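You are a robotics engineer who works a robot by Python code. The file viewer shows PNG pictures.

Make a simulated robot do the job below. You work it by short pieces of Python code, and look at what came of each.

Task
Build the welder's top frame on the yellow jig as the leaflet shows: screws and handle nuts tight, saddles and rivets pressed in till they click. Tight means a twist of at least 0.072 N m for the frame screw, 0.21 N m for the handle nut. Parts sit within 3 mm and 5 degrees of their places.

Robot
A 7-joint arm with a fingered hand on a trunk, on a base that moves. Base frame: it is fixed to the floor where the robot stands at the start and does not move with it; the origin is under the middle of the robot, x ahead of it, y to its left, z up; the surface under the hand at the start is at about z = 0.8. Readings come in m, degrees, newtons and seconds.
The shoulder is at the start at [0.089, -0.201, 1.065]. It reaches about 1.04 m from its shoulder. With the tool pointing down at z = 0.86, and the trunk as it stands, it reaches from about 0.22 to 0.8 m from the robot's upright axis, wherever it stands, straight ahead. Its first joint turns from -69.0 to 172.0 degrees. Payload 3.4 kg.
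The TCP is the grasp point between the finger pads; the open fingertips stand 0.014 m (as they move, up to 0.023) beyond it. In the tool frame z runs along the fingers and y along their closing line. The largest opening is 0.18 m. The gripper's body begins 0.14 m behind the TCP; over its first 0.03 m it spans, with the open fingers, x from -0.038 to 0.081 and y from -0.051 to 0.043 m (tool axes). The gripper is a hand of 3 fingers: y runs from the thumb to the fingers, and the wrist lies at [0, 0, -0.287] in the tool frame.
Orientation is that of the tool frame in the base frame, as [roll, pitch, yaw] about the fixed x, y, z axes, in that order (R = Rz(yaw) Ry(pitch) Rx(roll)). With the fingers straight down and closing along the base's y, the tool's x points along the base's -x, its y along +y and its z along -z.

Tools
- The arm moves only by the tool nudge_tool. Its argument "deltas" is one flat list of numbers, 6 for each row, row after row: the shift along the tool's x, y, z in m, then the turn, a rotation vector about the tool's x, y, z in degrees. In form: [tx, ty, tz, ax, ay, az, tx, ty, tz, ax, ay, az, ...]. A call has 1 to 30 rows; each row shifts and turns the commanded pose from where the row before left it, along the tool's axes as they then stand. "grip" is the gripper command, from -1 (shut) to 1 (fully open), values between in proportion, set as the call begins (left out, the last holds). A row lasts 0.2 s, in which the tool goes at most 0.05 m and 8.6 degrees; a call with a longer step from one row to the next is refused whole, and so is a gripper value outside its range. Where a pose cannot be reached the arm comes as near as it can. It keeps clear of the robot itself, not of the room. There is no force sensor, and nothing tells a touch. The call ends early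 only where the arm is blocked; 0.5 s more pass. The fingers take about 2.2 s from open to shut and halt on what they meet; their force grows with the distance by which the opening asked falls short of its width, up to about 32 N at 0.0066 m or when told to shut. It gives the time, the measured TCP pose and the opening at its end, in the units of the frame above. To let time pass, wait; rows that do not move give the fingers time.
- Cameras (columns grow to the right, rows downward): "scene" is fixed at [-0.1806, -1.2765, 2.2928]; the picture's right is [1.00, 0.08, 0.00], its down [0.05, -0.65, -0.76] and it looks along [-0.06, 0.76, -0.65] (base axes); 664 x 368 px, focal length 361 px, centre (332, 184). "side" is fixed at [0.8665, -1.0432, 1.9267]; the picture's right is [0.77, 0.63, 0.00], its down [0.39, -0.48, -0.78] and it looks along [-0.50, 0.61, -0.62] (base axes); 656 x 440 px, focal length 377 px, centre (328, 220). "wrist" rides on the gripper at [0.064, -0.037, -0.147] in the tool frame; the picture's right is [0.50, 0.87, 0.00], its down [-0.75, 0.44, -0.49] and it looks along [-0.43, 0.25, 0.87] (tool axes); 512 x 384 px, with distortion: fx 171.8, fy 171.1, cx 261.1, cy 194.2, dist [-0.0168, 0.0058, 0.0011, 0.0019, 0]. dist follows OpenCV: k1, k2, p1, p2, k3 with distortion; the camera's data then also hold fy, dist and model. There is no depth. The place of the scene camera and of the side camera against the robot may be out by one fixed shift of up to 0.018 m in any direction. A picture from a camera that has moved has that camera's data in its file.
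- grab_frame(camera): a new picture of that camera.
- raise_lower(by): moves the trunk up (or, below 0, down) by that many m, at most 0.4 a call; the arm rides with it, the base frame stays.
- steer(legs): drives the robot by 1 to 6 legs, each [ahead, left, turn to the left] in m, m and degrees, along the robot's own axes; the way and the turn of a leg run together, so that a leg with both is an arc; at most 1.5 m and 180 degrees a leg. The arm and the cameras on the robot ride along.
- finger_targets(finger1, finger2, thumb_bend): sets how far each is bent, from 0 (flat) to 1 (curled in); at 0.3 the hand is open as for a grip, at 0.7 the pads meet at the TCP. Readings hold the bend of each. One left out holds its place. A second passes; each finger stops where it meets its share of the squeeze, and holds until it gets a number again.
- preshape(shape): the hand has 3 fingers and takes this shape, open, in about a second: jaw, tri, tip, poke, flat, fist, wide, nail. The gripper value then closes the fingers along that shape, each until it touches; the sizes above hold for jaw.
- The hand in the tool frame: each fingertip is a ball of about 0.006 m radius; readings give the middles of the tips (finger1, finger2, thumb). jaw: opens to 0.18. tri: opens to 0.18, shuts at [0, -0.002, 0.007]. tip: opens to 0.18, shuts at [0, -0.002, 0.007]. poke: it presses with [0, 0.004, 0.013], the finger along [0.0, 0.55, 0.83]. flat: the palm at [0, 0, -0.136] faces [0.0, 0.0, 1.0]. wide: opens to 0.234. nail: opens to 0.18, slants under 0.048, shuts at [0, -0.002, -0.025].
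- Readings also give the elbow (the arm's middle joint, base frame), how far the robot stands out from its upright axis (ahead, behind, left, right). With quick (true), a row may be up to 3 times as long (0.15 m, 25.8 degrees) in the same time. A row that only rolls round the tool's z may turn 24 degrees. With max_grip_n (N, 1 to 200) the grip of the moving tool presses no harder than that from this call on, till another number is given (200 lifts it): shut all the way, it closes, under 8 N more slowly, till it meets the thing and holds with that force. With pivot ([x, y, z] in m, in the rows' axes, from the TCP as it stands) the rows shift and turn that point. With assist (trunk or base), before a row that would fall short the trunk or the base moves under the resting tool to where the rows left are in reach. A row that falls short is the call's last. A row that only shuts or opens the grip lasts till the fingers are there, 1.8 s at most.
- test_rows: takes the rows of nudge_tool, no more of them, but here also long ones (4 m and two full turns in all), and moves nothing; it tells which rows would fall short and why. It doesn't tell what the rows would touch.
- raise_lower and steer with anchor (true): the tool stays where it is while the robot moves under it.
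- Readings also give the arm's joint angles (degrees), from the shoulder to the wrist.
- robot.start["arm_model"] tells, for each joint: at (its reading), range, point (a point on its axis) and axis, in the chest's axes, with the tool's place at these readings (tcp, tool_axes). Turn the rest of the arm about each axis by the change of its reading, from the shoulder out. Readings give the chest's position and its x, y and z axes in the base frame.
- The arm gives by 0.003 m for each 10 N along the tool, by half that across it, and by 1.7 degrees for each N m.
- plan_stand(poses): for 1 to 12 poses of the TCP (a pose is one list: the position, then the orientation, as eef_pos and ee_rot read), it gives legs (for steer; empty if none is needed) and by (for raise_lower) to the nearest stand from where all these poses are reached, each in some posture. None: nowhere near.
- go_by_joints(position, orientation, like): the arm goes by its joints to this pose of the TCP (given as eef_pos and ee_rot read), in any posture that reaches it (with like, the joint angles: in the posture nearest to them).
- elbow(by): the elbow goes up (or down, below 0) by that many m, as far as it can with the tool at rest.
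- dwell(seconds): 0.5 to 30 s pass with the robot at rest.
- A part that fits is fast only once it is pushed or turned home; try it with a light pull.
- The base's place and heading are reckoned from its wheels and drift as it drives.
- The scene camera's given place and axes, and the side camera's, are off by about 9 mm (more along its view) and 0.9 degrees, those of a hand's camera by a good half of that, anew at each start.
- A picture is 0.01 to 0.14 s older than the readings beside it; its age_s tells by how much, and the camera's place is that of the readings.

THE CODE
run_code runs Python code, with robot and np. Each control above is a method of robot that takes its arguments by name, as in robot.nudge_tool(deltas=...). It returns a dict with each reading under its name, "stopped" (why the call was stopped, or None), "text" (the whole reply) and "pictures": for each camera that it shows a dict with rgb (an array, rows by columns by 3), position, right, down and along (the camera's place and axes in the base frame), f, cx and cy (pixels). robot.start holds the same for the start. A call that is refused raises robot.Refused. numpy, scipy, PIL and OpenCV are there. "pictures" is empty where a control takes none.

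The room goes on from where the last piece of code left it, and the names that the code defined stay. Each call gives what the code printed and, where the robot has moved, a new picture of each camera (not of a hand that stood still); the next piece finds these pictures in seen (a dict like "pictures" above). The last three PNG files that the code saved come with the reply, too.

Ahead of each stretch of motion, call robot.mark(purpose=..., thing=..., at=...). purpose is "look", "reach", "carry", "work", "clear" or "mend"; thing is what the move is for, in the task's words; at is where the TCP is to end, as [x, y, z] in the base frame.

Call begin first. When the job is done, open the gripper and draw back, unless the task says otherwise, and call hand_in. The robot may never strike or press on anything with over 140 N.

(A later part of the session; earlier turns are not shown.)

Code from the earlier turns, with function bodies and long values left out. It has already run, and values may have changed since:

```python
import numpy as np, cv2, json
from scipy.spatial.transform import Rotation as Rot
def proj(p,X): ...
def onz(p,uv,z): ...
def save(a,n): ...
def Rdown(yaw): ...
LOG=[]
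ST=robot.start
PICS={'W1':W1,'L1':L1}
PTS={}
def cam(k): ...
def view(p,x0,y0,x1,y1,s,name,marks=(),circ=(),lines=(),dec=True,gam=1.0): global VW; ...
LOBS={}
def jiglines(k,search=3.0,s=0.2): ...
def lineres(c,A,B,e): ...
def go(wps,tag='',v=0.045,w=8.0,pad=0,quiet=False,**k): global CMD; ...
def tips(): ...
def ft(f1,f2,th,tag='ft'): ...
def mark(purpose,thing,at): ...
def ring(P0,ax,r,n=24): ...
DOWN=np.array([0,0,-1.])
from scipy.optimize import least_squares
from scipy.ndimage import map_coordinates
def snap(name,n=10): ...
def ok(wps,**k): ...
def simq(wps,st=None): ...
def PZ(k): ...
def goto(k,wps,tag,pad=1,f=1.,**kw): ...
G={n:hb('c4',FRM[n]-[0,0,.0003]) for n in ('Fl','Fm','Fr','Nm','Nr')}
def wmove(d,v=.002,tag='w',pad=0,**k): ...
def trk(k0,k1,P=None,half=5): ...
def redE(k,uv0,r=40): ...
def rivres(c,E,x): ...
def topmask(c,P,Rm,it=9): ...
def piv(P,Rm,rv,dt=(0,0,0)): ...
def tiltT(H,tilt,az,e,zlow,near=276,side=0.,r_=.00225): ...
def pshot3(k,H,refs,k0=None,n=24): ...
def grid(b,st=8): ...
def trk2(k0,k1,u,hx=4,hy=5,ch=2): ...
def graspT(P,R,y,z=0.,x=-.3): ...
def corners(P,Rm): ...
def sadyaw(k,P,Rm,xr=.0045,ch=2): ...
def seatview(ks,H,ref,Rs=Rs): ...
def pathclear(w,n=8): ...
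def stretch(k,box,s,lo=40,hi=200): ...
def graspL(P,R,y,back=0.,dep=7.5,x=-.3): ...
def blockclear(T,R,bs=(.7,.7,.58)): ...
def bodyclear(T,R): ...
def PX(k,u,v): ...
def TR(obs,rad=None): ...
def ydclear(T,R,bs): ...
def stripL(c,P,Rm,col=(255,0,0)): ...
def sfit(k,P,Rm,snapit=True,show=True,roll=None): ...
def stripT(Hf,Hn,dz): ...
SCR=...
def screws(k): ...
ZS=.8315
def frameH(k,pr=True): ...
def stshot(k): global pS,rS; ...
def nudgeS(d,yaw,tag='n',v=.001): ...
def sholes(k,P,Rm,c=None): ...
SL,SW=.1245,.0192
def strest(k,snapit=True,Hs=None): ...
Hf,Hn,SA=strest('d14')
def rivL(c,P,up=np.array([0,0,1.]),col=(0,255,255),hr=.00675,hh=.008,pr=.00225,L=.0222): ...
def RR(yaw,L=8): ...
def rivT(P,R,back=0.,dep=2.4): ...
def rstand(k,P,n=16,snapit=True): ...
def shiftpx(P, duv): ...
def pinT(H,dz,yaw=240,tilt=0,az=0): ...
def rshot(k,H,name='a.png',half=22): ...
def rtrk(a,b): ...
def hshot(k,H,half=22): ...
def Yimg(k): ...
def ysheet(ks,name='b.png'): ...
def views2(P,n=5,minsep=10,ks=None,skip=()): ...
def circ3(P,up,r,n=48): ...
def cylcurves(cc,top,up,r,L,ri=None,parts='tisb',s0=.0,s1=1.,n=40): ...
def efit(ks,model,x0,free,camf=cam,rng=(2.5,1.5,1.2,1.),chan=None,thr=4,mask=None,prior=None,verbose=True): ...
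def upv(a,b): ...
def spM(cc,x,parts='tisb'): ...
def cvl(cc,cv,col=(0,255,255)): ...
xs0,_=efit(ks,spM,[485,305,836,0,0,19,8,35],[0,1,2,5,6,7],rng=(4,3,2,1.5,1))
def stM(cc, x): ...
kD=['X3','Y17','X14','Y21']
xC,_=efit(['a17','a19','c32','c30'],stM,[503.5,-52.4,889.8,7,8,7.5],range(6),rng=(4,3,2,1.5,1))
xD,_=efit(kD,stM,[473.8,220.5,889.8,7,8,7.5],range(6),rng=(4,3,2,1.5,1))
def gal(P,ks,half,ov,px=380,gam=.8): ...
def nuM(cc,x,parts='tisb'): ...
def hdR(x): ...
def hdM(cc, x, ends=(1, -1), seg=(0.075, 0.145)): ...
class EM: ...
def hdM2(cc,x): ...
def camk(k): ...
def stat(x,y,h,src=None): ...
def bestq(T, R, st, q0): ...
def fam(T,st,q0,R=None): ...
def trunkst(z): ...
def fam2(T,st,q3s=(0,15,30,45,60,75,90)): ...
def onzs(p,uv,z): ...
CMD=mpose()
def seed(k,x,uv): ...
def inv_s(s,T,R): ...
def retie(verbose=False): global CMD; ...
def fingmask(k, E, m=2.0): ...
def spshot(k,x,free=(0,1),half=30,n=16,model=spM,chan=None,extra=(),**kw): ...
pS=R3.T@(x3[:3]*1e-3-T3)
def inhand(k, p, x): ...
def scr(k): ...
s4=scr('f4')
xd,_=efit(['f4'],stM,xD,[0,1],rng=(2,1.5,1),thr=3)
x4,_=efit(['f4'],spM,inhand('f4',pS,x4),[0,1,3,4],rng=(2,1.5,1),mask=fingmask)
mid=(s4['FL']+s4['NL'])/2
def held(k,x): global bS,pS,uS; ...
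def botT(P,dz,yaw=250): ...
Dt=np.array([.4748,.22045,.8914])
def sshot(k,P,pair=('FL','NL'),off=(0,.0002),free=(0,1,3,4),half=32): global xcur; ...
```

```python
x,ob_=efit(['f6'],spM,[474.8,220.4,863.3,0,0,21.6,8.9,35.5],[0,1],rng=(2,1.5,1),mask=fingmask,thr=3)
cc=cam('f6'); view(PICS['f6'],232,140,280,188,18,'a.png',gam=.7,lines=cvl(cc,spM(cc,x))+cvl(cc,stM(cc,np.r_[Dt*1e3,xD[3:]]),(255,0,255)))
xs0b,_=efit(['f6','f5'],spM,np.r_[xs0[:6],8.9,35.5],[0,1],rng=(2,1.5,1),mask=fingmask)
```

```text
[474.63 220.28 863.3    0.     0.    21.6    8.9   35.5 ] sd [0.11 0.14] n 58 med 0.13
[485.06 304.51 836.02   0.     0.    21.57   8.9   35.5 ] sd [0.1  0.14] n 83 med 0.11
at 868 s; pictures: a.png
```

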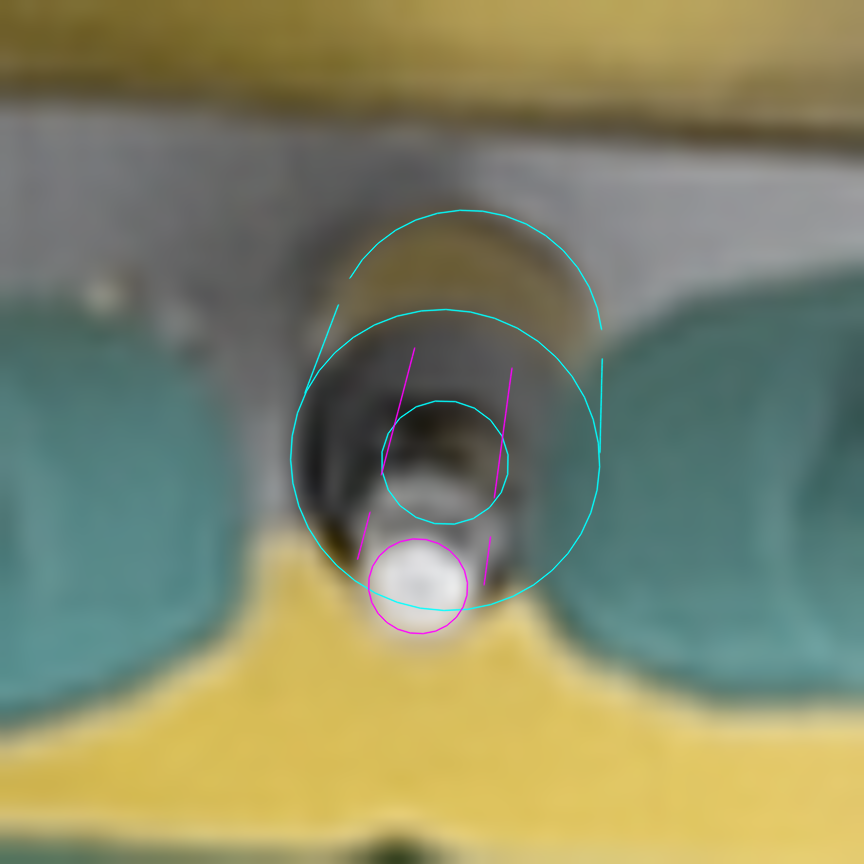

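```python
for tag,r in LOG:
    if 690<r['time']<830: print(tag,r['time'],np.round(np.array(r['eef_pos'])*1e3,1),r['gripper_width'],r['bend'])
```

```text
c6 691.3 [526.4 143.8 855.4] 0.0084 [0.7, 0.7, 0.66]
w 692.1 [525.8 141.6 857.6] 0.0085 [0.7, 0.7, 0.66]
tilt 693.4 [523.4 142.2 856. ] 0.0085 [0.7, 0.7, 0.66]
dip 694.2 [522.7 139.5 853.2] 0.0071 [0.7, 0.7, 0.66]
w 695.4 [522.7 141.5 851.3] 0.0074 [0.69, 0.7, 0.66]
up 696.9 [528.2 141.2 852.3] 0.0072 [0.69, 0.7, 0.66]
w 698.0 [528.7 142.6 848.5] 0.0072 [0.69, 0.7, 0.66]
w 698.9 [530.1 143.3 848.2] 0.0071 [0.69, 0.7, 0.66]
w 700.3 [529.7 142.4 848.1] 0.0066 [0.69, 0.7, 0.66]
w 701.5 [528.1 142.1 851.6] 0.0075 [0.7, 0.7, 0.66]
ft 702.8 [526.9 140.5 853. ] 0.0216 [0.7, 0.7, 0.58]
toa 706.4 [375.  -45.7 849.3] 0.0203 [0.7, 0.7, 0.59]
down 707.9 [374.7 -45.  824.6] 0.0203 [0.7, 0.7, 0.59]
t 708.2 [374.6 -45.2 824.5] 0.0203 [0.7, 0.7, 0.59]
ft 709.6 [375.2 -43.8 825.6] 0.0113 [0.69, 0.7, 0.65]
hold 710.2 [375.2 -43.8 825.6] 0.0109 [0.7, 0.7, 0.64]
toNl 714.6 [417.  131.4 854.6] 0.0106 [0.7, 0.7, 0.64]
dip 716.2 [416.3 130.7 849.9] 0.01 [0.7, 0.7, 0.65]
up 717.6 [423.6 131.7 851.1] 0.01 [0.69, 0.7, 0.66]
w 719.8 [422.1 132.1 846.6] 0.009 [0.7, 0.7, 0.66]
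w 720.9 [423.8 131.4 849.8] 0.0098 [0.69, 0.7, 0.66]
ft 721.8 [422.1 131.9 851. ] 0.0161 [0.69, 0.7, 0.62]
tob 725.7 [ 655.8 -211.8  853.4] 0.0202 [0.7, 0.7, 0.59]
down 727.1 [ 655.4 -210.4  825.4] 0.0202 [0.7, 0.7, 0.59]
ft 728.4 [ 655.3 -210.3  825.3] 0.0119 [0.7, 0.69, 0.64]
hold 729.0 [ 655.3 -210.3  825.4] 0.0113 [0.7, 0.7, 0.64]
toNr 733.1 [427.6  11.2 856.8] 0.0112 [0.7, 0.7, 0.64]
dip 734.5 [427.4  11.6 848.6] 0.01 [0.69, 0.69, 0.65]
slide 736.1 [431.   12.8 851.3] 0.0096 [0.69, 0.7, 0.65]
up 737.4 [435.8  13.3 849.7] 0.0096 [0.69, 0.7, 0.65]
w 739.1 [436.8  13.2 845.6] 0.0088 [0.69, 0.69, 0.64]
w 740.5 [436.6  13.6 850. ] 0.01 [0.69, 0.69, 0.64]
ft 741.5 [436.6  13.9 849.7] 0.0182 [0.7, 0.7, 0.6]
toc 746.0 [ 765.8 -282.5  851.4] 0.02 [0.7, 0.7, 0.59]
down 747.4 [ 778.8 -283.3  824.3] 0.02 [0.7, 0.7, 0.59]
ft 748.8 [ 778.7 -283.3  824.2] 0.0113 [0.69, 0.7, 0.65]
hold 749.4 [ 778.7 -283.3  824.1] 0.0108 [0.7, 0.7, 0.65]
toFr 754.1 [533.7  24.  855. ] 0.0105 [0.7, 0.7, 0.65]
dip 755.2 [532.8  24.5 851.4] 0.0105 [0.7, 0.7, 0.65]
dip 756.6 [532.4  25.9 849.4] 0.0084 [0.7, 0.7, 0.65]
slide 757.7 [532.4  24.5 850.5] 0.0084 [0.7, 0.7, 0.65]
w 758.6 [533.4  24.9 850.1] 0.0084 [0.7, 0.7, 0.65]
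up 759.7 [536.4  26.1 848.6] 0.0064 [0.7, 0.7, 0.65]
w 761.4 [535.9  26.9 842.7] 0.0068 [0.7, 0.71, 0.65]
w 762.5 [535.8  24.1 848.4] 0.0072 [0.71, 0.71, 0.65]
w 763.2 [538.1  24.7 849.7] 0.0072 [0.7, 0.7, 0.65]
ft 764.6 [537.1  24.6 852.1] 0.0298 [0.65, 0.64, 0.59]
tostrip 769.0 [ 760.9 -352.5  839.6] 0.0314 [0.64, 0.64, 0.58]
down 770.2 [ 756.  -352.1  814.4] 0.0313 [0.64, 0.64, 0.58]
ft 771.1 [ 756.  -352.5  815.2] 0.0245 [0.64, 0.64, 0.63]
hold 771.8 [ 756.  -352.4  815.2] 0.0238 [0.64, 0.64, 0.63]
tip 774.0 [ 754.3 -352.9  815.3] 0.0212 [0.64, 0.64, 0.64]
lift 775.8 [ 752.4 -352.   822.3] 0.0221 [0.64, 0.64, 0.64]
ft 776.7 [ 752.3 -352.2  822.1] 0.0274 [0.64, 0.64, 0.6]
down 778.1 [ 755.  -350.2  815.3] 0.0265 [0.65, 0.64, 0.6]
ft 779.6 [ 755.1 -350.6  816.3] 0.0185 [0.63, 0.64, 0.66]
hold 780.3 [ 755.2 -350.4  816.4] 0.0185 [0.63, 0.64, 0.66]
lift 782.2 [ 751.2 -349.6  830.5] 0.0187 [0.63, 0.63, 0.66]
carry 787.1 [482.4  80.6 850.2] 0.0185 [0.64, 0.63, 0.66]
low 788.3 [483.3  81.1 845.9] 0.0178 [0.63, 0.64, 0.67]
n 789.3 [480.7  79.7 845.7] 0.0172 [0.63, 0.63, 0.67]
n 790.2 [481.2  79.7 845.2] 0.0171 [0.63, 0.63, 0.67]
n 791.1 [481.8  80.4 846.8] 0.0171 [0.63, 0.63, 0.67]
set 792.6 [481.9  80.4 845.3] 0.0171 [0.63, 0.63, 0.67]
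ft 793.7 [481.   82.3 843.1] 0.0361 [0.6, 0.6, 0.6]
hold 794.2 [481.   82.4 843.2] 0.0361 [0.6, 0.6, 0.6]
up 795.9 [485.9  82.4 880.9] 0.0361 [0.6, 0.6, 0.6]
ft 796.7 [485.7  82.5 881. ] 0.0158 [0.65, 0.65, 0.65]
top 800.1 [ 659.8 -268.3  846.7] 0.0158 [0.65, 0.65, 0.65]
down 801.5 [ 660.3 -269.6  829.2] 0.0158 [0.65, 0.65, 0.65]
w 802.1 [ 661.  -270.3  827.9] 0.0158 [0.65, 0.65, 0.65]
ft 804.0 [ 660.6 -269.8  827.8] 0.0049 [0.67, 0.67, 0.68]
hold 804.5 [ 658.7 -270.1  826.9] 0.0049 [0.67, 0.67, 0.68]
toNm 808.4 [438.3  71.5 875.3] 0.0045 [0.67, 0.67, 0.68]
low 809.4 [436.   70.1 867.9] 0.0045 [0.67, 0.67, 0.68]
in 811.4 [438.9  71.6 863.4] 0.0041 [0.68, 0.68, 0.69]
ft 812.8 [438.7  71.7 863.8] 0.0 [0.7, 0.7, 0.7]
press 814.6 [436.7  73.3 862.4] 0.0 [0.7, 0.7, 0.69]
w 815.8 [436.1  73.4 861.8] 0.0 [0.7, 0.7, 0.7]
w 816.9 [436.3  74.3 864.2] 0.0 [0.7, 0.7, 0.7]
ft 818.1 [436.3  74.4 864.3] 0.0146 [0.65, 0.65, 0.65]
down 819.0 [436.9  72.  856. ] 0.015 [0.65, 0.65, 0.65]
w 819.6 [437.3  72.7 853.3] 0.015 [0.65, 0.65, 0.65]
ft 820.9 [437.4  72.7 853.8] 0.0049 [0.68, 0.68, 0.68]
hold 821.1 [437.3  72.8 853.7] 0.0049 [0.68, 0.68, 0.68]
w 822.0 [436.6  73.6 854.6] 0.005 [0.68, 0.68, 0.68]
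w 823.6 [436.7  74.3 857.8] 0.0007 [0.69, 0.69, 0.68]
ft 825.0 [437.6  71.3 857.9] 0.0159 [0.65, 0.65, 0.65]
toq 829.8 [ 656.7 -360.3  848.4] 0.0159 [0.65, 0.65, 0.65]
at 868 s; pictures: none, as the robot has not moved
```

```python
Sm=(SA[0]+SA[1])/2; ys=np.degrees(np.arctan2(*(SA[1]-SA[0])[1::-1])); Rp=Rdown(180+ys); print(Sm,ys,Rp[:,1])
Tp=Sm+Rp[:,1]*.0055; Tp[2]=.837
wps=[(np.array([.478,.19,.922]),Rdown(238),.03,12),(Tp+[0,.01,.06],Rdown(190),.04,12),(Tp+[0,0,.022],Rp,.02)]
wps=[(w_[0],w_[1],w_[2]) for w_ in wps]
print(ok(wps+[(Tp,Rp)]),pathclear(wps)); simq(wps+[(Tp,Rp)])
```

```text
[0.48837496 0.08465038 0.8385    ] 5.94578867181446 [-0.10358743  0.99462035  0.        ]
True 20.7
[478 190 922] [ -27   72   54   80 -110  109   57] e 0.0000 elbow [0.19 0.01 1.11] min z 1.11 wrist [0.48 0.19 1.21]
[488 100 897] [ -26   66   63   74 -120  111   90] e 0.0000 elbow [0.16 0.   1.07] min z 1.07 wrist [0.49 0.1  1.18]
[488  90 859] [ -26   63   61   73 -122  107   93] e 0.0000 elbow [0.15 0.   1.06] min z 1.06 wrist [0.49 0.09 1.15]
[488  90 837] [ -26   62   59   72 -122  105   92] e 0.0000 elbow [0.15 0.   1.05] min z 1.05 wrist [0.49 0.09 1.12]
at 868 s; pictures: scene, wrist, side
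```

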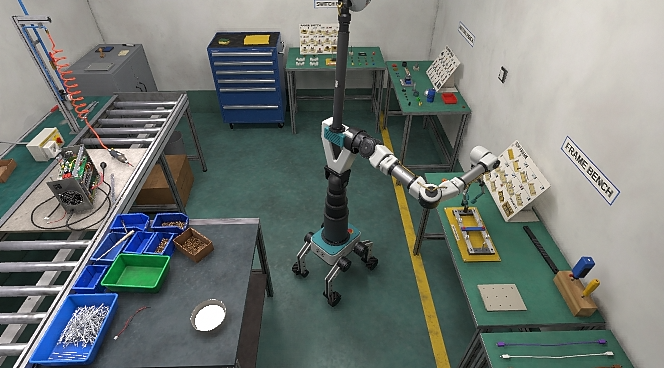

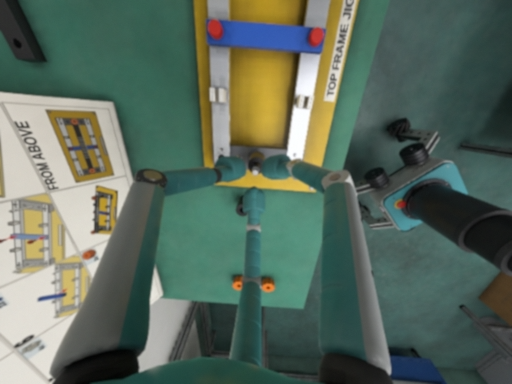

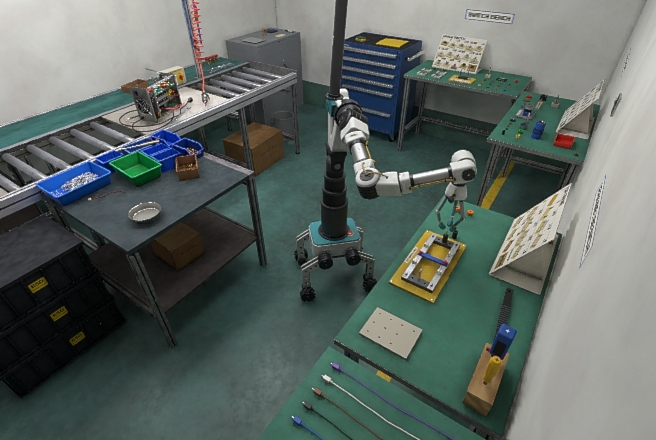

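```python
mark('reach','rivets (pull check on the strip)',Tp)
go(wps,'tostrip',pad=1,grip=-.53,max_grip_n=14)
def stM2(cc,x):  # strip: x,y,z,yaw ; long edges only
    P=x[:3]*1e-3; a=np.array([np.cos(np.radians(x[3])),np.sin(np.radians(x[3])),0]); b=np.cross([0,0,1],a); s=np.linspace(-.04,.04,30)[:,None]
    return [('e',P+a*s+b*sg*SW/2,np.tile(b*sg,(30,1))) for sg in(1,-1)]
def tie(k,n=24):
    snap(k,n); m=jiglines(k)
    for l in [l for l in LOBS if l[0]==k]:
        if np.abs(lineres(cam(k),PTS[l[1]],PTS[l[2]],LOBS[l][0])).max()>2.5: del LOBS[l]; m+=' del'+l[1]
    retie(); T,R=PZ(k); print(k,'t',ST['time'],m,'pose',np.round(T*1e3,1),'pose-cmd',np.round((T-CMD[0])*1e3,1),tips()); return cam(k)
cc=tie('f7')
view(PICS['f7'],150,90,360,260,8,'a.png',gam=.8,lines=stripL(cc,Sm,Rot.from_euler('z',ys,degrees=True).as_matrix())[:1]+rivL(cc,SA[0]+[0,0,.0088])[:1]+rivL(cc,SA[1]+[0,0,.0088])[:1]); pass
```

```text
t 870.6 pos [488.7  89.3 858.8] w 0.0413 q [ -38   65   64   75 -114  102   96] err [ 0.9 -0.8 -0.2] [-0.28 -0.23  0.05]
f7 t 870.6 JcLn-JcLf:28 JcLf-JcRf:34 JcRf-JcRn:46 JcRn-JcLn:53  pose [488.6  88.9 859.4] pose-cmd [ 0.7 -1.3  0.5] [[23.7, 13.7, 8.5], [-23.8, 13.9, 6.8], [0.4, -27.2, 7.7]]
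at 871 s; pictures: scene, wrist, side, a.png
```

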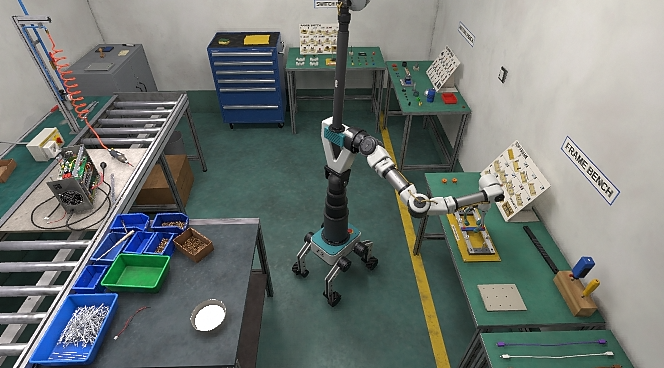

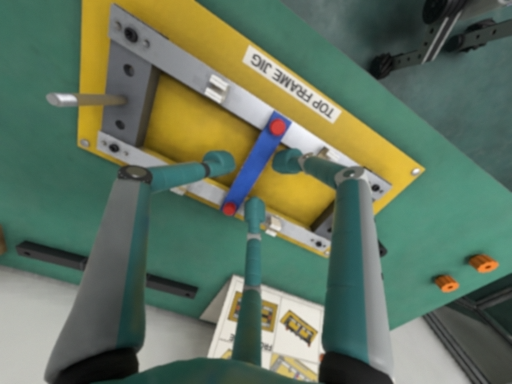

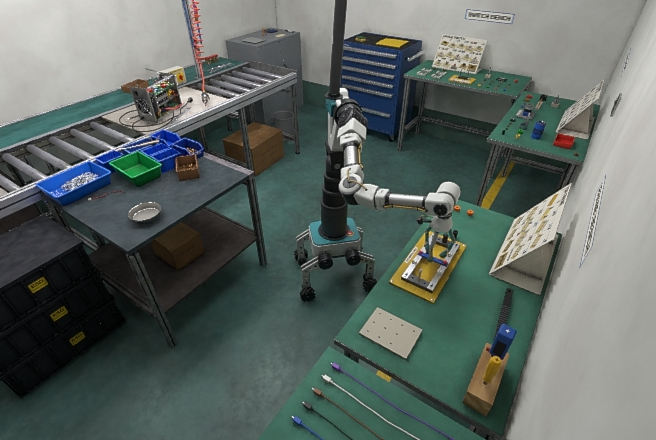

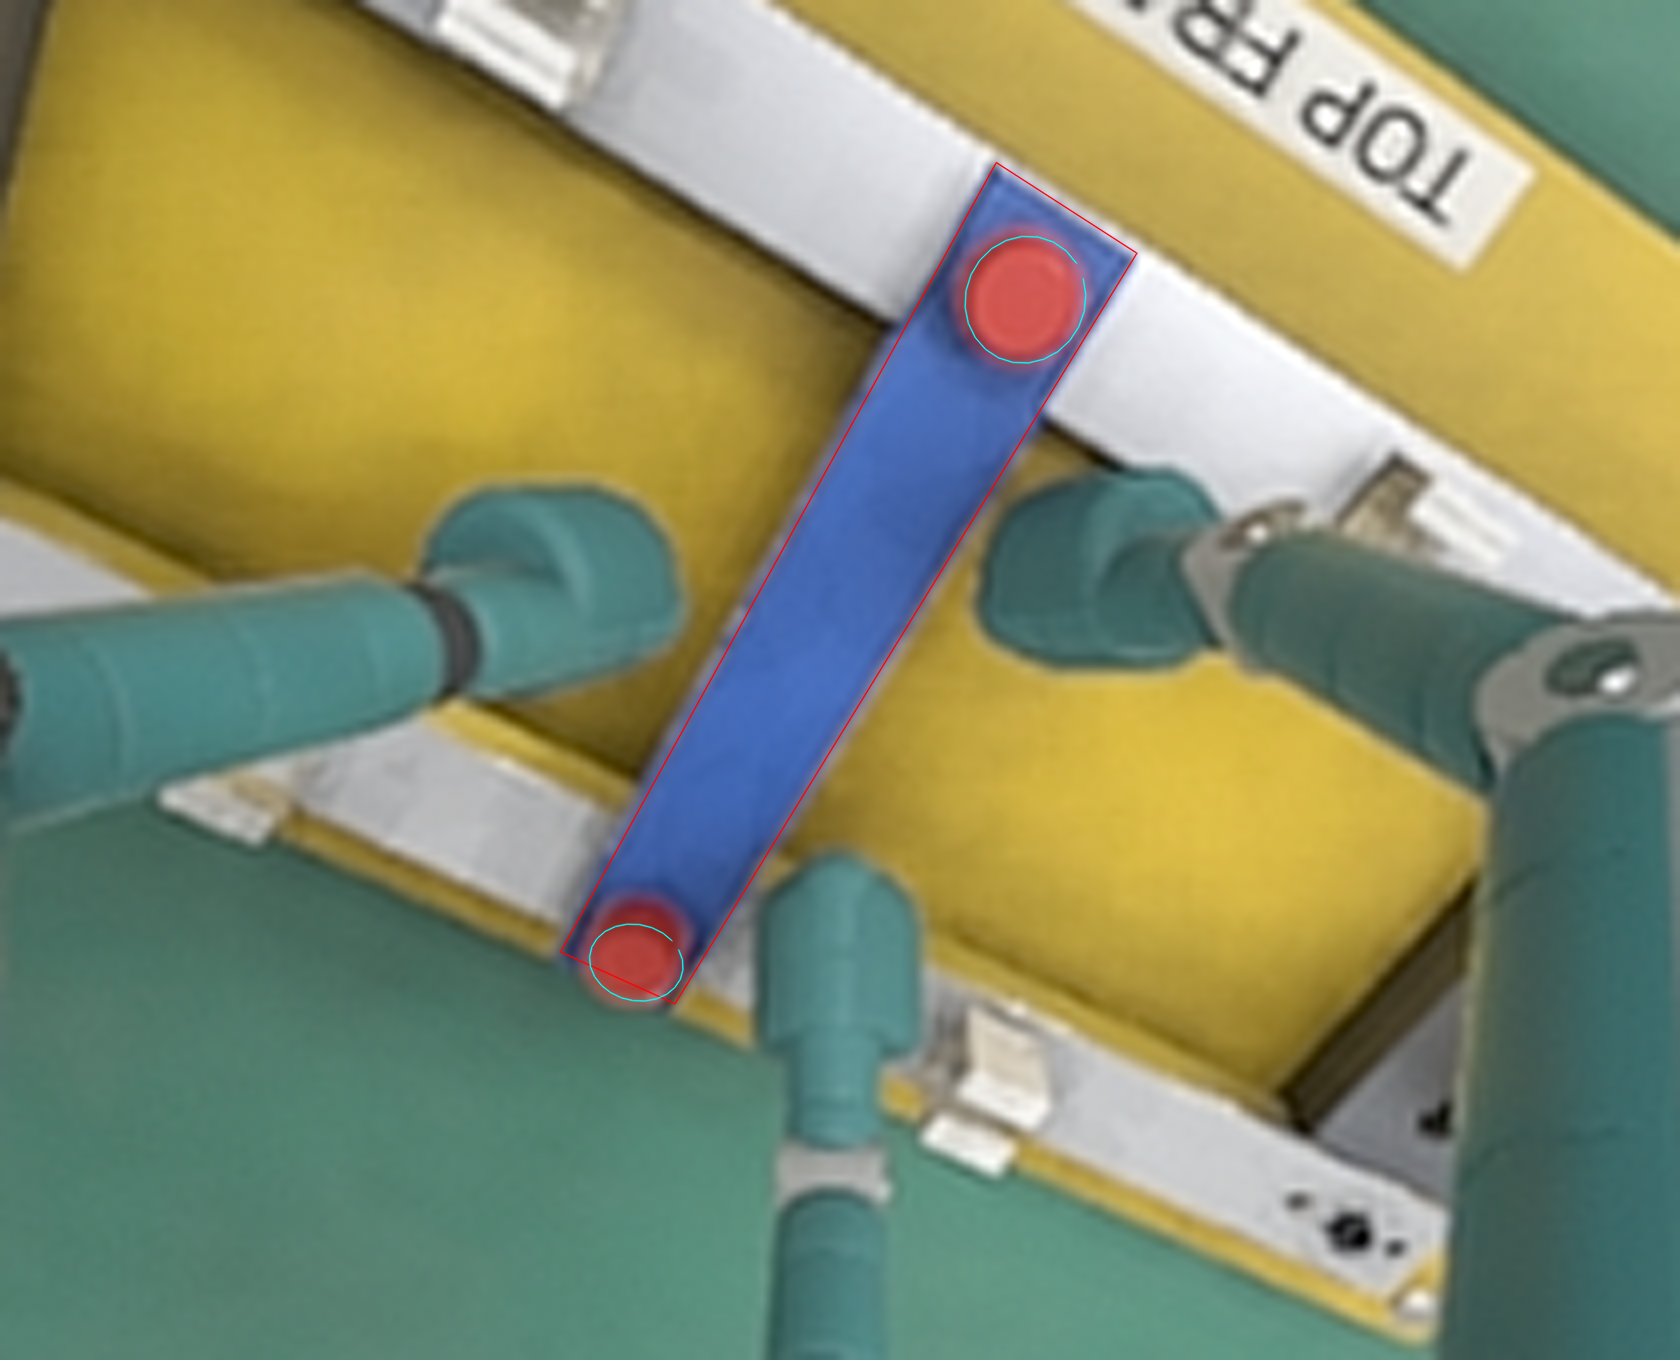

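```python
goto('f7',[(Tp+[0,-.0004,.006],Rp,.009),(Tp+[0,-.0004,0],Rp,.006)],'tostrip',pad=0)
ft(.66,.66,.665)
cc=tie('f8')
```

```text
t 871.7 pos [487.3  90.5 837.1] w 0.0413 q [ -37   64   61   73 -113  100   96] err [ 0.2 -0.5  0.6] [0.12 0.06 0.05]
t 873.4 None w 0.0152 bend [0.66, 0.66, 0.66] tips [[13.1, 8.9, 7.9], [-13.2, 9.8, 7.5], [-0.2, -17.6, 8.3]] err [ 1.2 -1.4  0.2]
f8 t 873.4 JcLn-JcLf:38 JcLf-JcRf:25 JcRf-JcRn:42 JcRn-JcLn:51  pose [487.9  89.4 836.8] pose-cmd [ 1.  -1.5  0.3] [[13.1, 8.9, 7.9], [-13.2, 9.8, 7.5], [-0.2, -17.6, 8.3]]
at 873 s; pictures: scene, wrist, side
```

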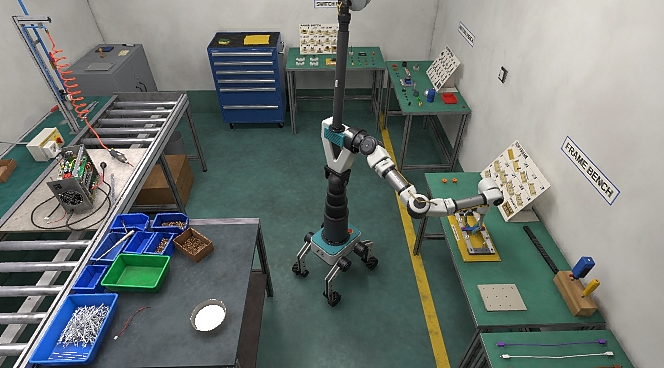

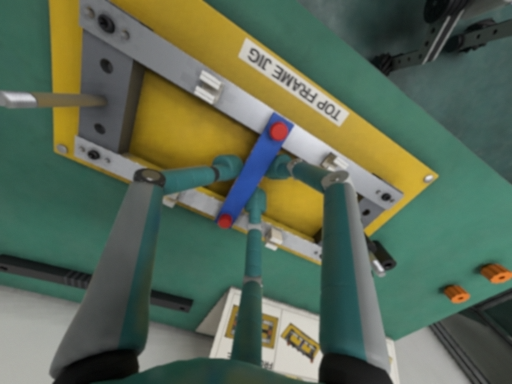

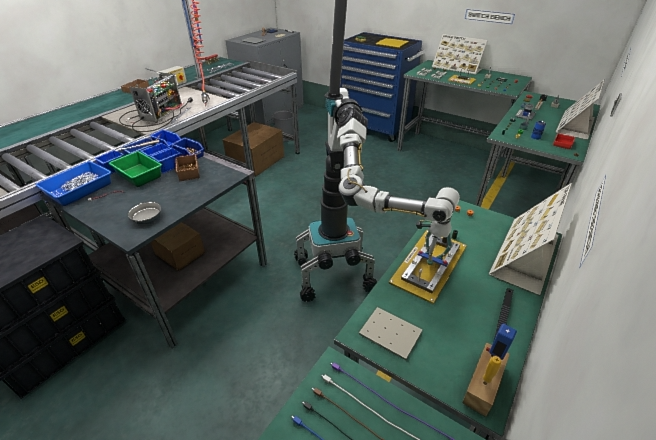

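```python
mark('work','rivets (pull check on the strip)',CMD[0]+[0,0,.004])
zs=CMD[0].copy()
go([(zs+[0,0,.004],CMD[1],.002)],'pull',pad=1)
cc=tie('f9')
FT={'rivF':SA[1]+[0,0,.0088],'rivN':SA[0]+[0,0,.0088],'FR':SCR['FR'],'NR':SCR['NR'],'NL':SCR['NL'],'sadFl':G['Fl']+[0,0,.012],'sadNr':G['Nr']+[0,0,.012],'sadNl':G['Nl']+[0,0,.012],'studC':xC[:3]*1e-3,'jigRf':np.array(PTS['JcRf'])+[-.009,.007,0],'jigLn':np.array(PTS['JcLn'])+[.009,-.007,0]}
def moved(k0,k1):
    c0,c1=cam(k0),cam(k1)
    for n,P in FT.items():
        u0=proj(c0,P)
        if not(8<u0[0]<504 and 8<u0[1]<376): continue
        pred=proj(c1,P)-u0; ch=0
        g0,g1=PICS[k0]['f32'][...,ch],PICS[k1]['f32'][...,ch]; yy,xx=np.mgrid[-7:7.1:.5,-7:7.1:.5]; A=map_coordinates(g0,[yy+u0[1],xx+u0[0]],order=3,mode='nearest')
        r=least_squares(lambda x:(map_coordinates(g1,[yy+u0[1]+x[1],xx+u0[0]+x[0]],order=3,mode='nearest')*x[2]+x[3]-A).ravel(),[*pred,1,0],loss='soft_l1',f_scale=8)
        d=r.x[:2]-pred; jz=proj(c1,P+[0,0,.001])-proj(c1,P)
        print(n,'px off',np.round(d,2),'px per mm up',np.round(jz,2),'-> up %.2f'%(d@jz/(jz@jz)))
moved('f8','f9')
```

```text
t 874.1 pos [486.5  90.  837.3] w 0.0157 q [ -38   64   61   74 -113  100   96] err [-0.5 -0.9 -3.2] [0.12 0.06 0.05]
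f9 t 874.1 JcLn-JcLf:36 JcLf-JcRf:27 JcRf-JcRn:43 JcRn-JcLn:52  pose [487.6  89.2 838.2] pose-cmd [ 0.5 -1.7 -2.4] [[14.8, 9.2, 7.7], [-13.2, 9.8, 7.5], [0.3, -19.3, 8.8]]
rivF px off [-0.01 -0.04] px per mm up [-0.17  0.6 ] -> up -0.05
rivN px off [ 0.04 -0.23] px per mm up [0.12 0.21] -> up -0.73
FR px off [-0.04 -0.06] px per mm up [-0.9   0.31] -> up 0.02
NR px off [ 0.05 -0.12] px per mm up [-1.18 -0.59] -> up 0.01
NL px off [ 0.03 -0.07] px per mm up [0.6  0.47] -> up -0.03
sadFl px off [ 0.06 -0.13] px per mm up [0.05 0.62] -> up -0.19
sadNr px off [ 0.13 -0.13] px per mm up [-0.37 -0.09] -> up -0.25
sadNl px off [ 0.03 -0.01] px per mm up [0.41 0.37] -> up 0.02
jigRf px off [-0.02  0.01] px per mm up [-0.96  0.24] -> up 0.02
jigLn px off [ 0. -0.] px per mm up [0.74 0.35] -> up 0.00
at 874 s; pictures: scene, wrist, side
```

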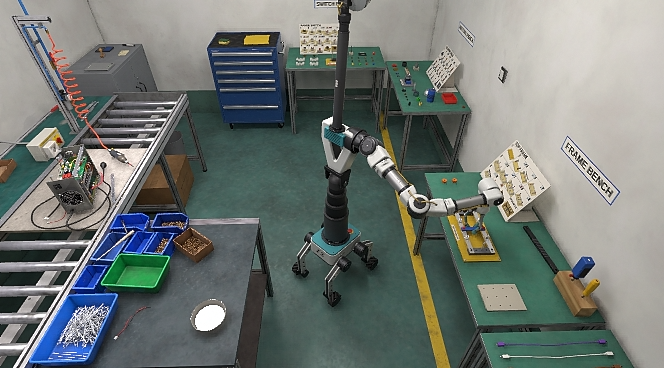

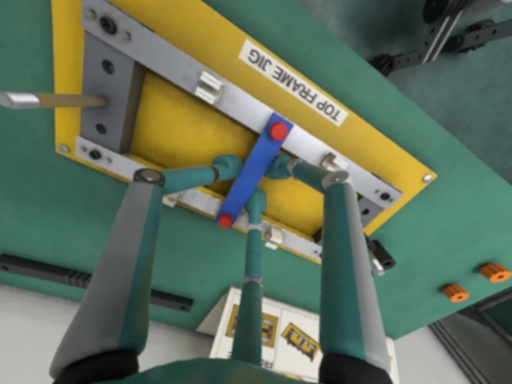

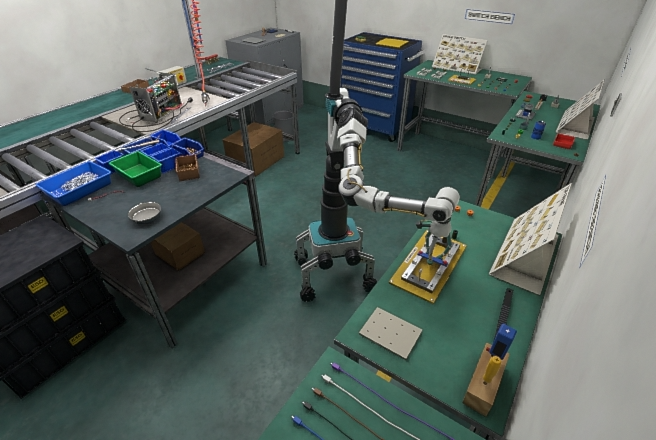

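```python
go([(zs+[0,0,.007],CMD[1],.0015)],'pull',pad=1)
cc=tie('f10'); moved('f8','f10')
```

```text
t 874.9 pos [488.3  89.8 840.2] w 0.0158 q [ -38   64   62   74 -113  100   96] err [ 1.3 -1.1 -3.3] [0.12 0.06 0.05]
f10 t 874.9 JcLn-JcLf:37 JcLf-JcRf:10 JcRf-JcRn:43 JcRn-JcLn:51  pose [487.8  89.3 841.5] pose-cmd [ 0.9 -1.6 -2.1] [[14.8, 9.2, 7.7], [-13.2, 9.8, 7.5], [0.3, -19.3, 8.8]]
rivF px off [-0.45  0.98] px per mm up [-0.17  0.58] -> up 1.75
rivN px off [-0.15  0.32] px per mm up [0.11 0.2 ] -> up 0.87
FR px off [-0.35  0.18] px per mm up [-0.87  0.3 ] -> up 0.42
NR px off [-1.48 -0.59] px per mm up [-1.12 -0.56] -> up 1.27
NL px off [2.6  1.75] px per mm up [0.59 0.45] -> up 4.22
sadFl px off [-0.22  1.33] px per mm up [0.05 0.6 ] -> up 2.16
sadNr px off [-0.47  0.24] px per mm up [-0.35 -0.08] -> up 1.11
sadNl px off [0.85 1.1 ] px per mm up [0.4  0.36] -> up 2.55
jigRf px off [ 0.   -0.01] px per mm up [-0.93  0.23] -> up -0.01
jigLn px off [-0.03 -0.02] px per mm up [0.72 0.34] -> up -0.05
at 875 s; pictures: scene, wrist, side
```

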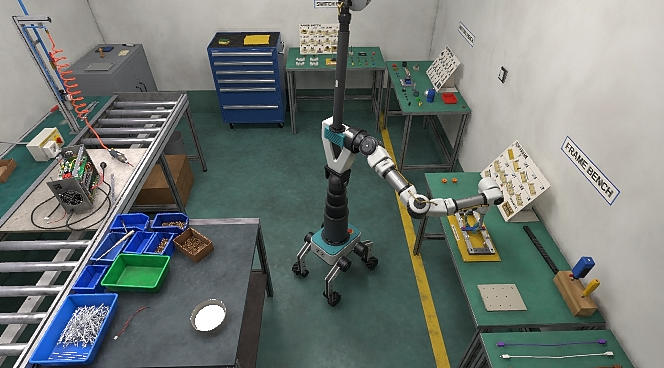

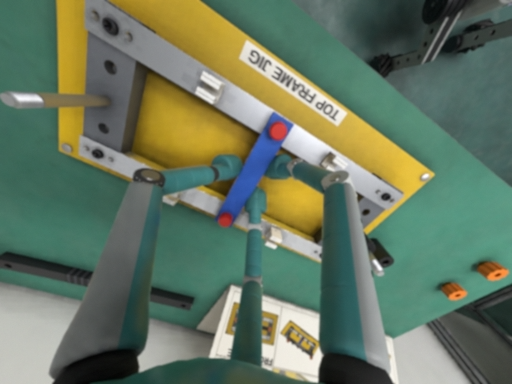

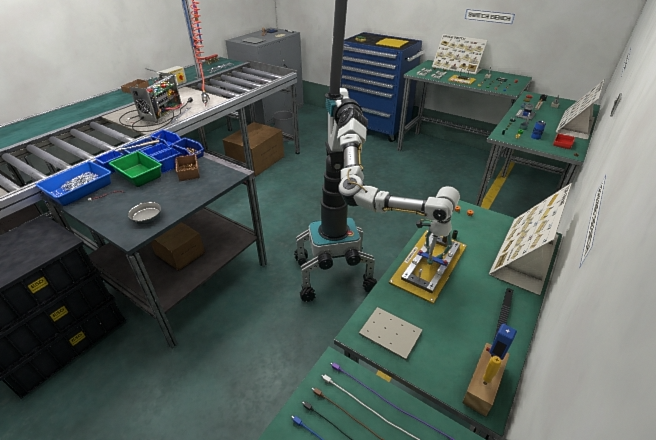

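```python
go([(zs+[0,0,-.0005],CMD[1],.0025)],'pull',pad=1)
mark('clear','strip',zs+[0,0,.07])
ft(.607,.607,.607)
cc=tie('f11'); moved('f8','f11')
```

```text
t 875.9 pos [488.3  90.  837. ] w 0.0155 q [ -37   64   61   74 -113  100   96] err [ 1.3 -1.   1. ] [0.12 0.06 0.05]
t 877.0 None w 0.0356 bend [0.6, 0.6, 0.6] tips [[24.4, 14.1, 6.2], [-25.1, 13.8, 6.9], [0.0, -28.5, 7.0]] err [ 1.  -1.4  1.1]
f11 t 877.0 JcLn-JcLf:30 JcLf-JcRf:23 JcRf-JcRn:43 JcRn-JcLn:51  pose [487.6  89.1 837.6] pose-cmd [ 0.7 -1.9  1.5] [[24.4, 14.1, 6.2], [-25.1, 13.8, 6.9], [0.0, -28.5, 7.0]]
rivF px off [-0.04 -0.06] px per mm up [-0.17  0.6 ] -> up -0.07
rivN px off [ 0. -0.] px per mm up [0.12 0.21] -> up -0.00
FR px off [ 0.01 -0.08] px per mm up [-0.91  0.31] -> up -0.03
NR px off [ 0.07 -0.13] px per mm up [-1.19 -0.59] -> up -0.00
NL px off [-0.06  0.03] px per mm up [0.61 0.47] -> up -0.03
sadFl px off [-0.   -0.01] px per mm up [0.05 0.63] -> up -0.02
sadNr px off [ 0.01 -0.  ] px per mm up [-0.37 -0.09] -> up -0.01
sadNl px off [ 0.14 -2.83] px per mm up [0.42 0.38] -> up -3.19
jigRf px off [-0. -0.] px per mm up [-0.97  0.24] -> up 0.00
jigLn px off [-0. -0.] px per mm up [0.74 0.35] -> up -0.00
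at 877 s; pictures: scene, wrist, side
```

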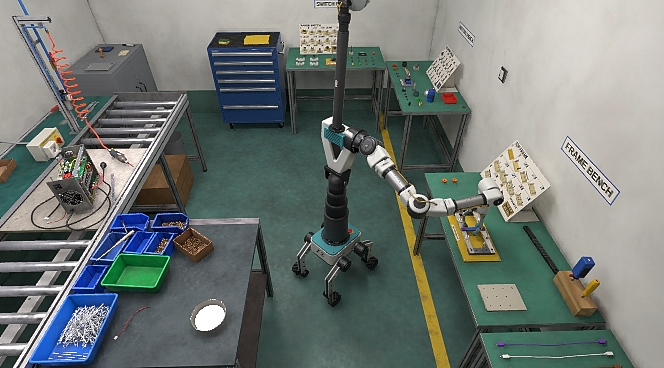

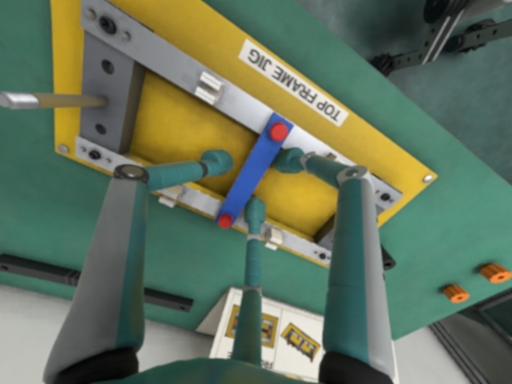

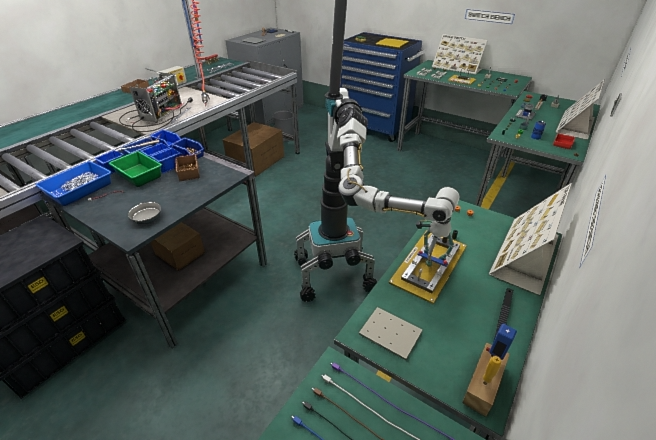

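```python
xs0=np.r_[485.2,304.7,836.,0,0,21.6,8.9,35.5]; PS=xs0[:3]*1e-3; Ry=Rdown(240)
wps=[(CMD[0]+[0,0,.025],Rp,.0125),(np.array([.488,.14,.915]),Rdown(200),.04),(np.array([.486,.27,.92]),Rdown(230),.045),(PS+[0,0,.05],Ry,.03),(PS+[0,.001,.02],Ry,.015)]
print(ok(wps),pathclear(wps))
mark('reach','second spacer',PS+[0,0,-.003])
go(wps,'sp2',pad=1,max_grip_n=10)
x1=spshot('f12',xs0)
```

```text
True 22.9
t 880.2 pos [486.  305.3 856.1] w 0.0355 q [-40  89  38  81 -90  83  71] err [ 0.8 -0.4  0.1] [ 0.11 -0.17  0.14]
[485.56 304.96 836.     0.     0.    21.6    8.9   35.5 ] sd [0.08 0.08] n 94 med 0.1
f12 t 880.2 top in tool [ 0.4  0.1 19.7] top-TCP [ -0.2  -0.3 -19.7] pose-cmd [ 0.6 -0.5 -0.3] [[24.4, 14.1, 6.2], [-25.1, 13.8, 6.9], [0.0, -28.5, 7.0]]
at 880 s; pictures: scene, wrist, side, a.png
```

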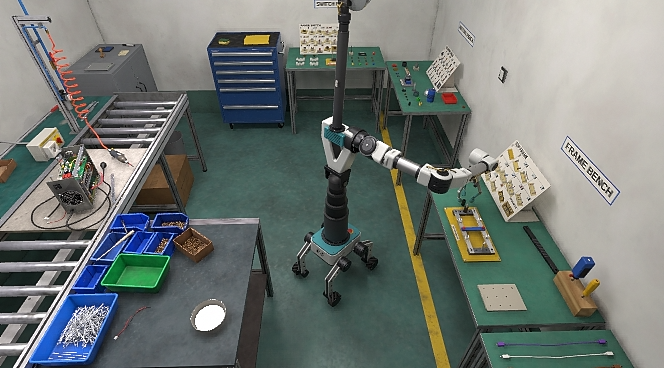

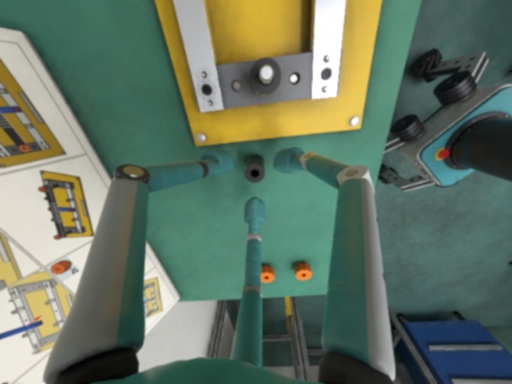

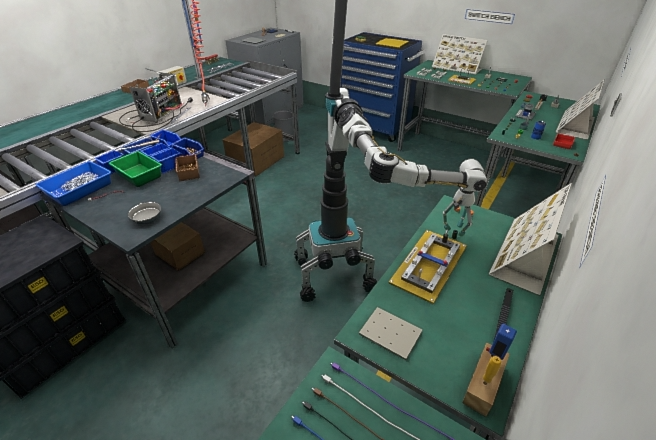

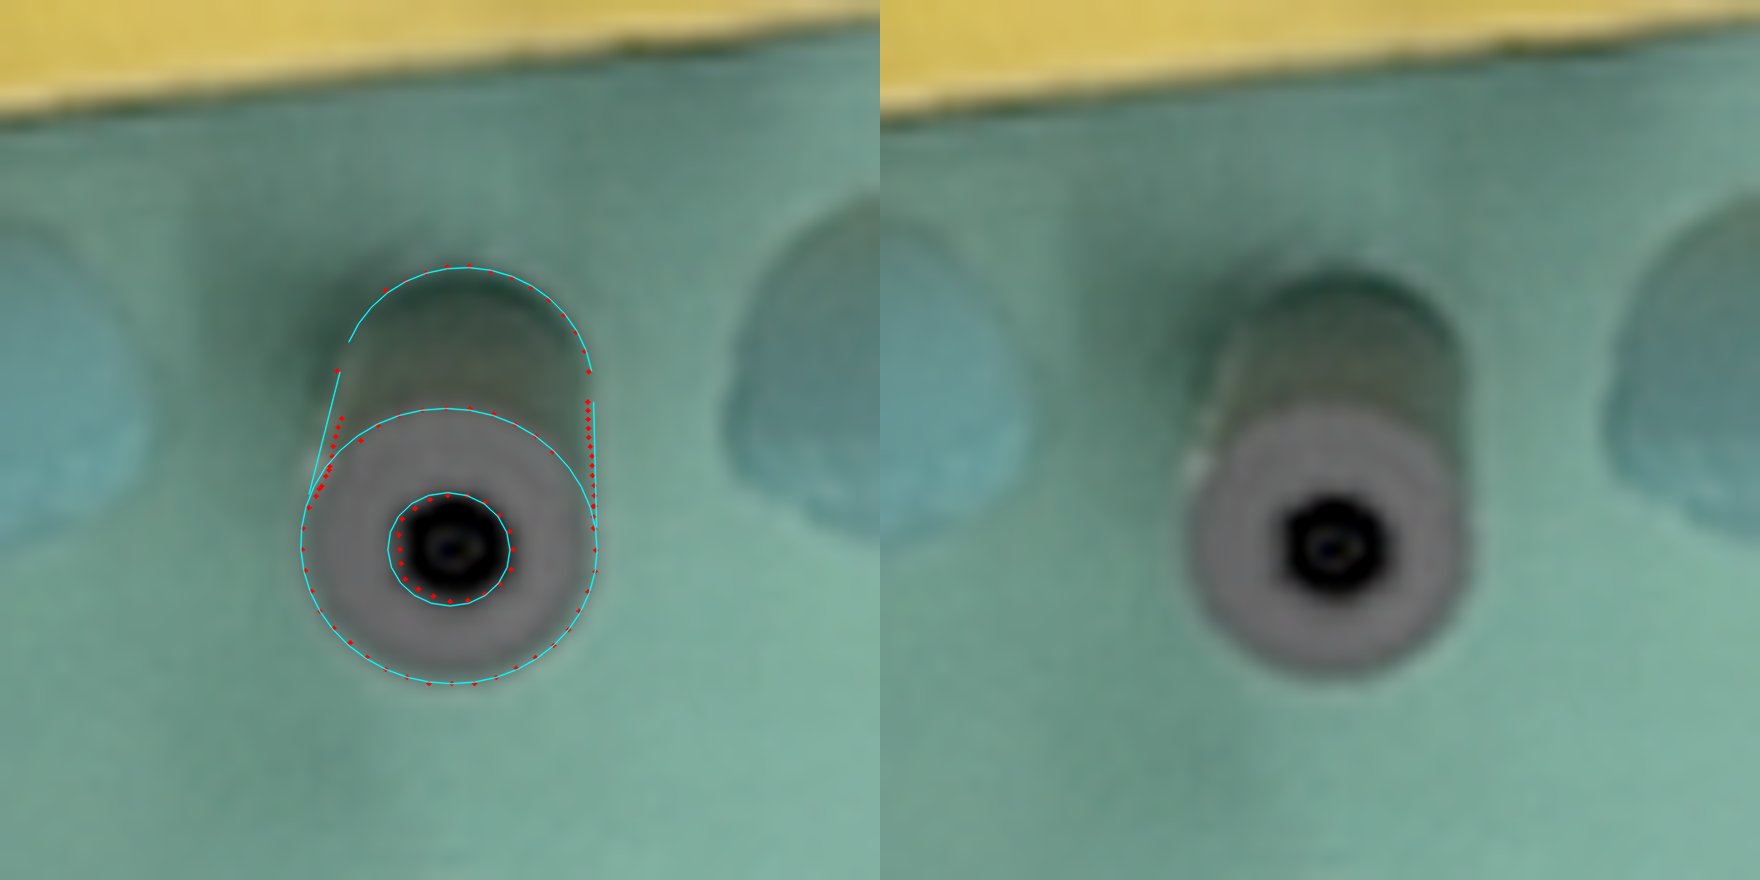

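```python
xs0=x1.copy(); PS=xs0[:3]*1e-3
goto('f12',[(PS+[0,0,.003],Ry,.01),(PS+[0,0,-.0045],Ry,.008)],'sp2',pad=0)
ft(.68,.68,.68)
x3=spshot('f13',xs0,(0,1,3,4)); held('f13',x3)
```

```text
t 881.4 pos [485.8 305.2 832.5] w 0.0355 q [-42  90  35  80 -89  79  71] err [ 0.9 -0.2  0.7] [ 0.25 -0.34  0.31]
t 883.3 None w 0.0084 bend [0.66, 0.66, 0.68] tips [[13.1, 5.7, 7.6], [-12.8, 7.7, 9.2], [0.2, -12.8, 7.8]] err [ 1.  -0.2  0.8]
[484.9  306.34 836.    -1.46   1.3   21.6    8.9   35.5 ] sd [0.11 0.11 1.58 0.57] n 42 med 0.11
f13 t 883.3 top in tool [-0.8  1.3 -3.3] top-TCP [-0.7  1.4  3.3] pose-cmd [ 0.7 -0.5  1. ] [[13.1, 5.7, 7.6], [-12.8, 7.7, 9.2], [0.2, -12.8, 7.8]]
at 883 s; pictures: scene, wrist, side, a.png
```

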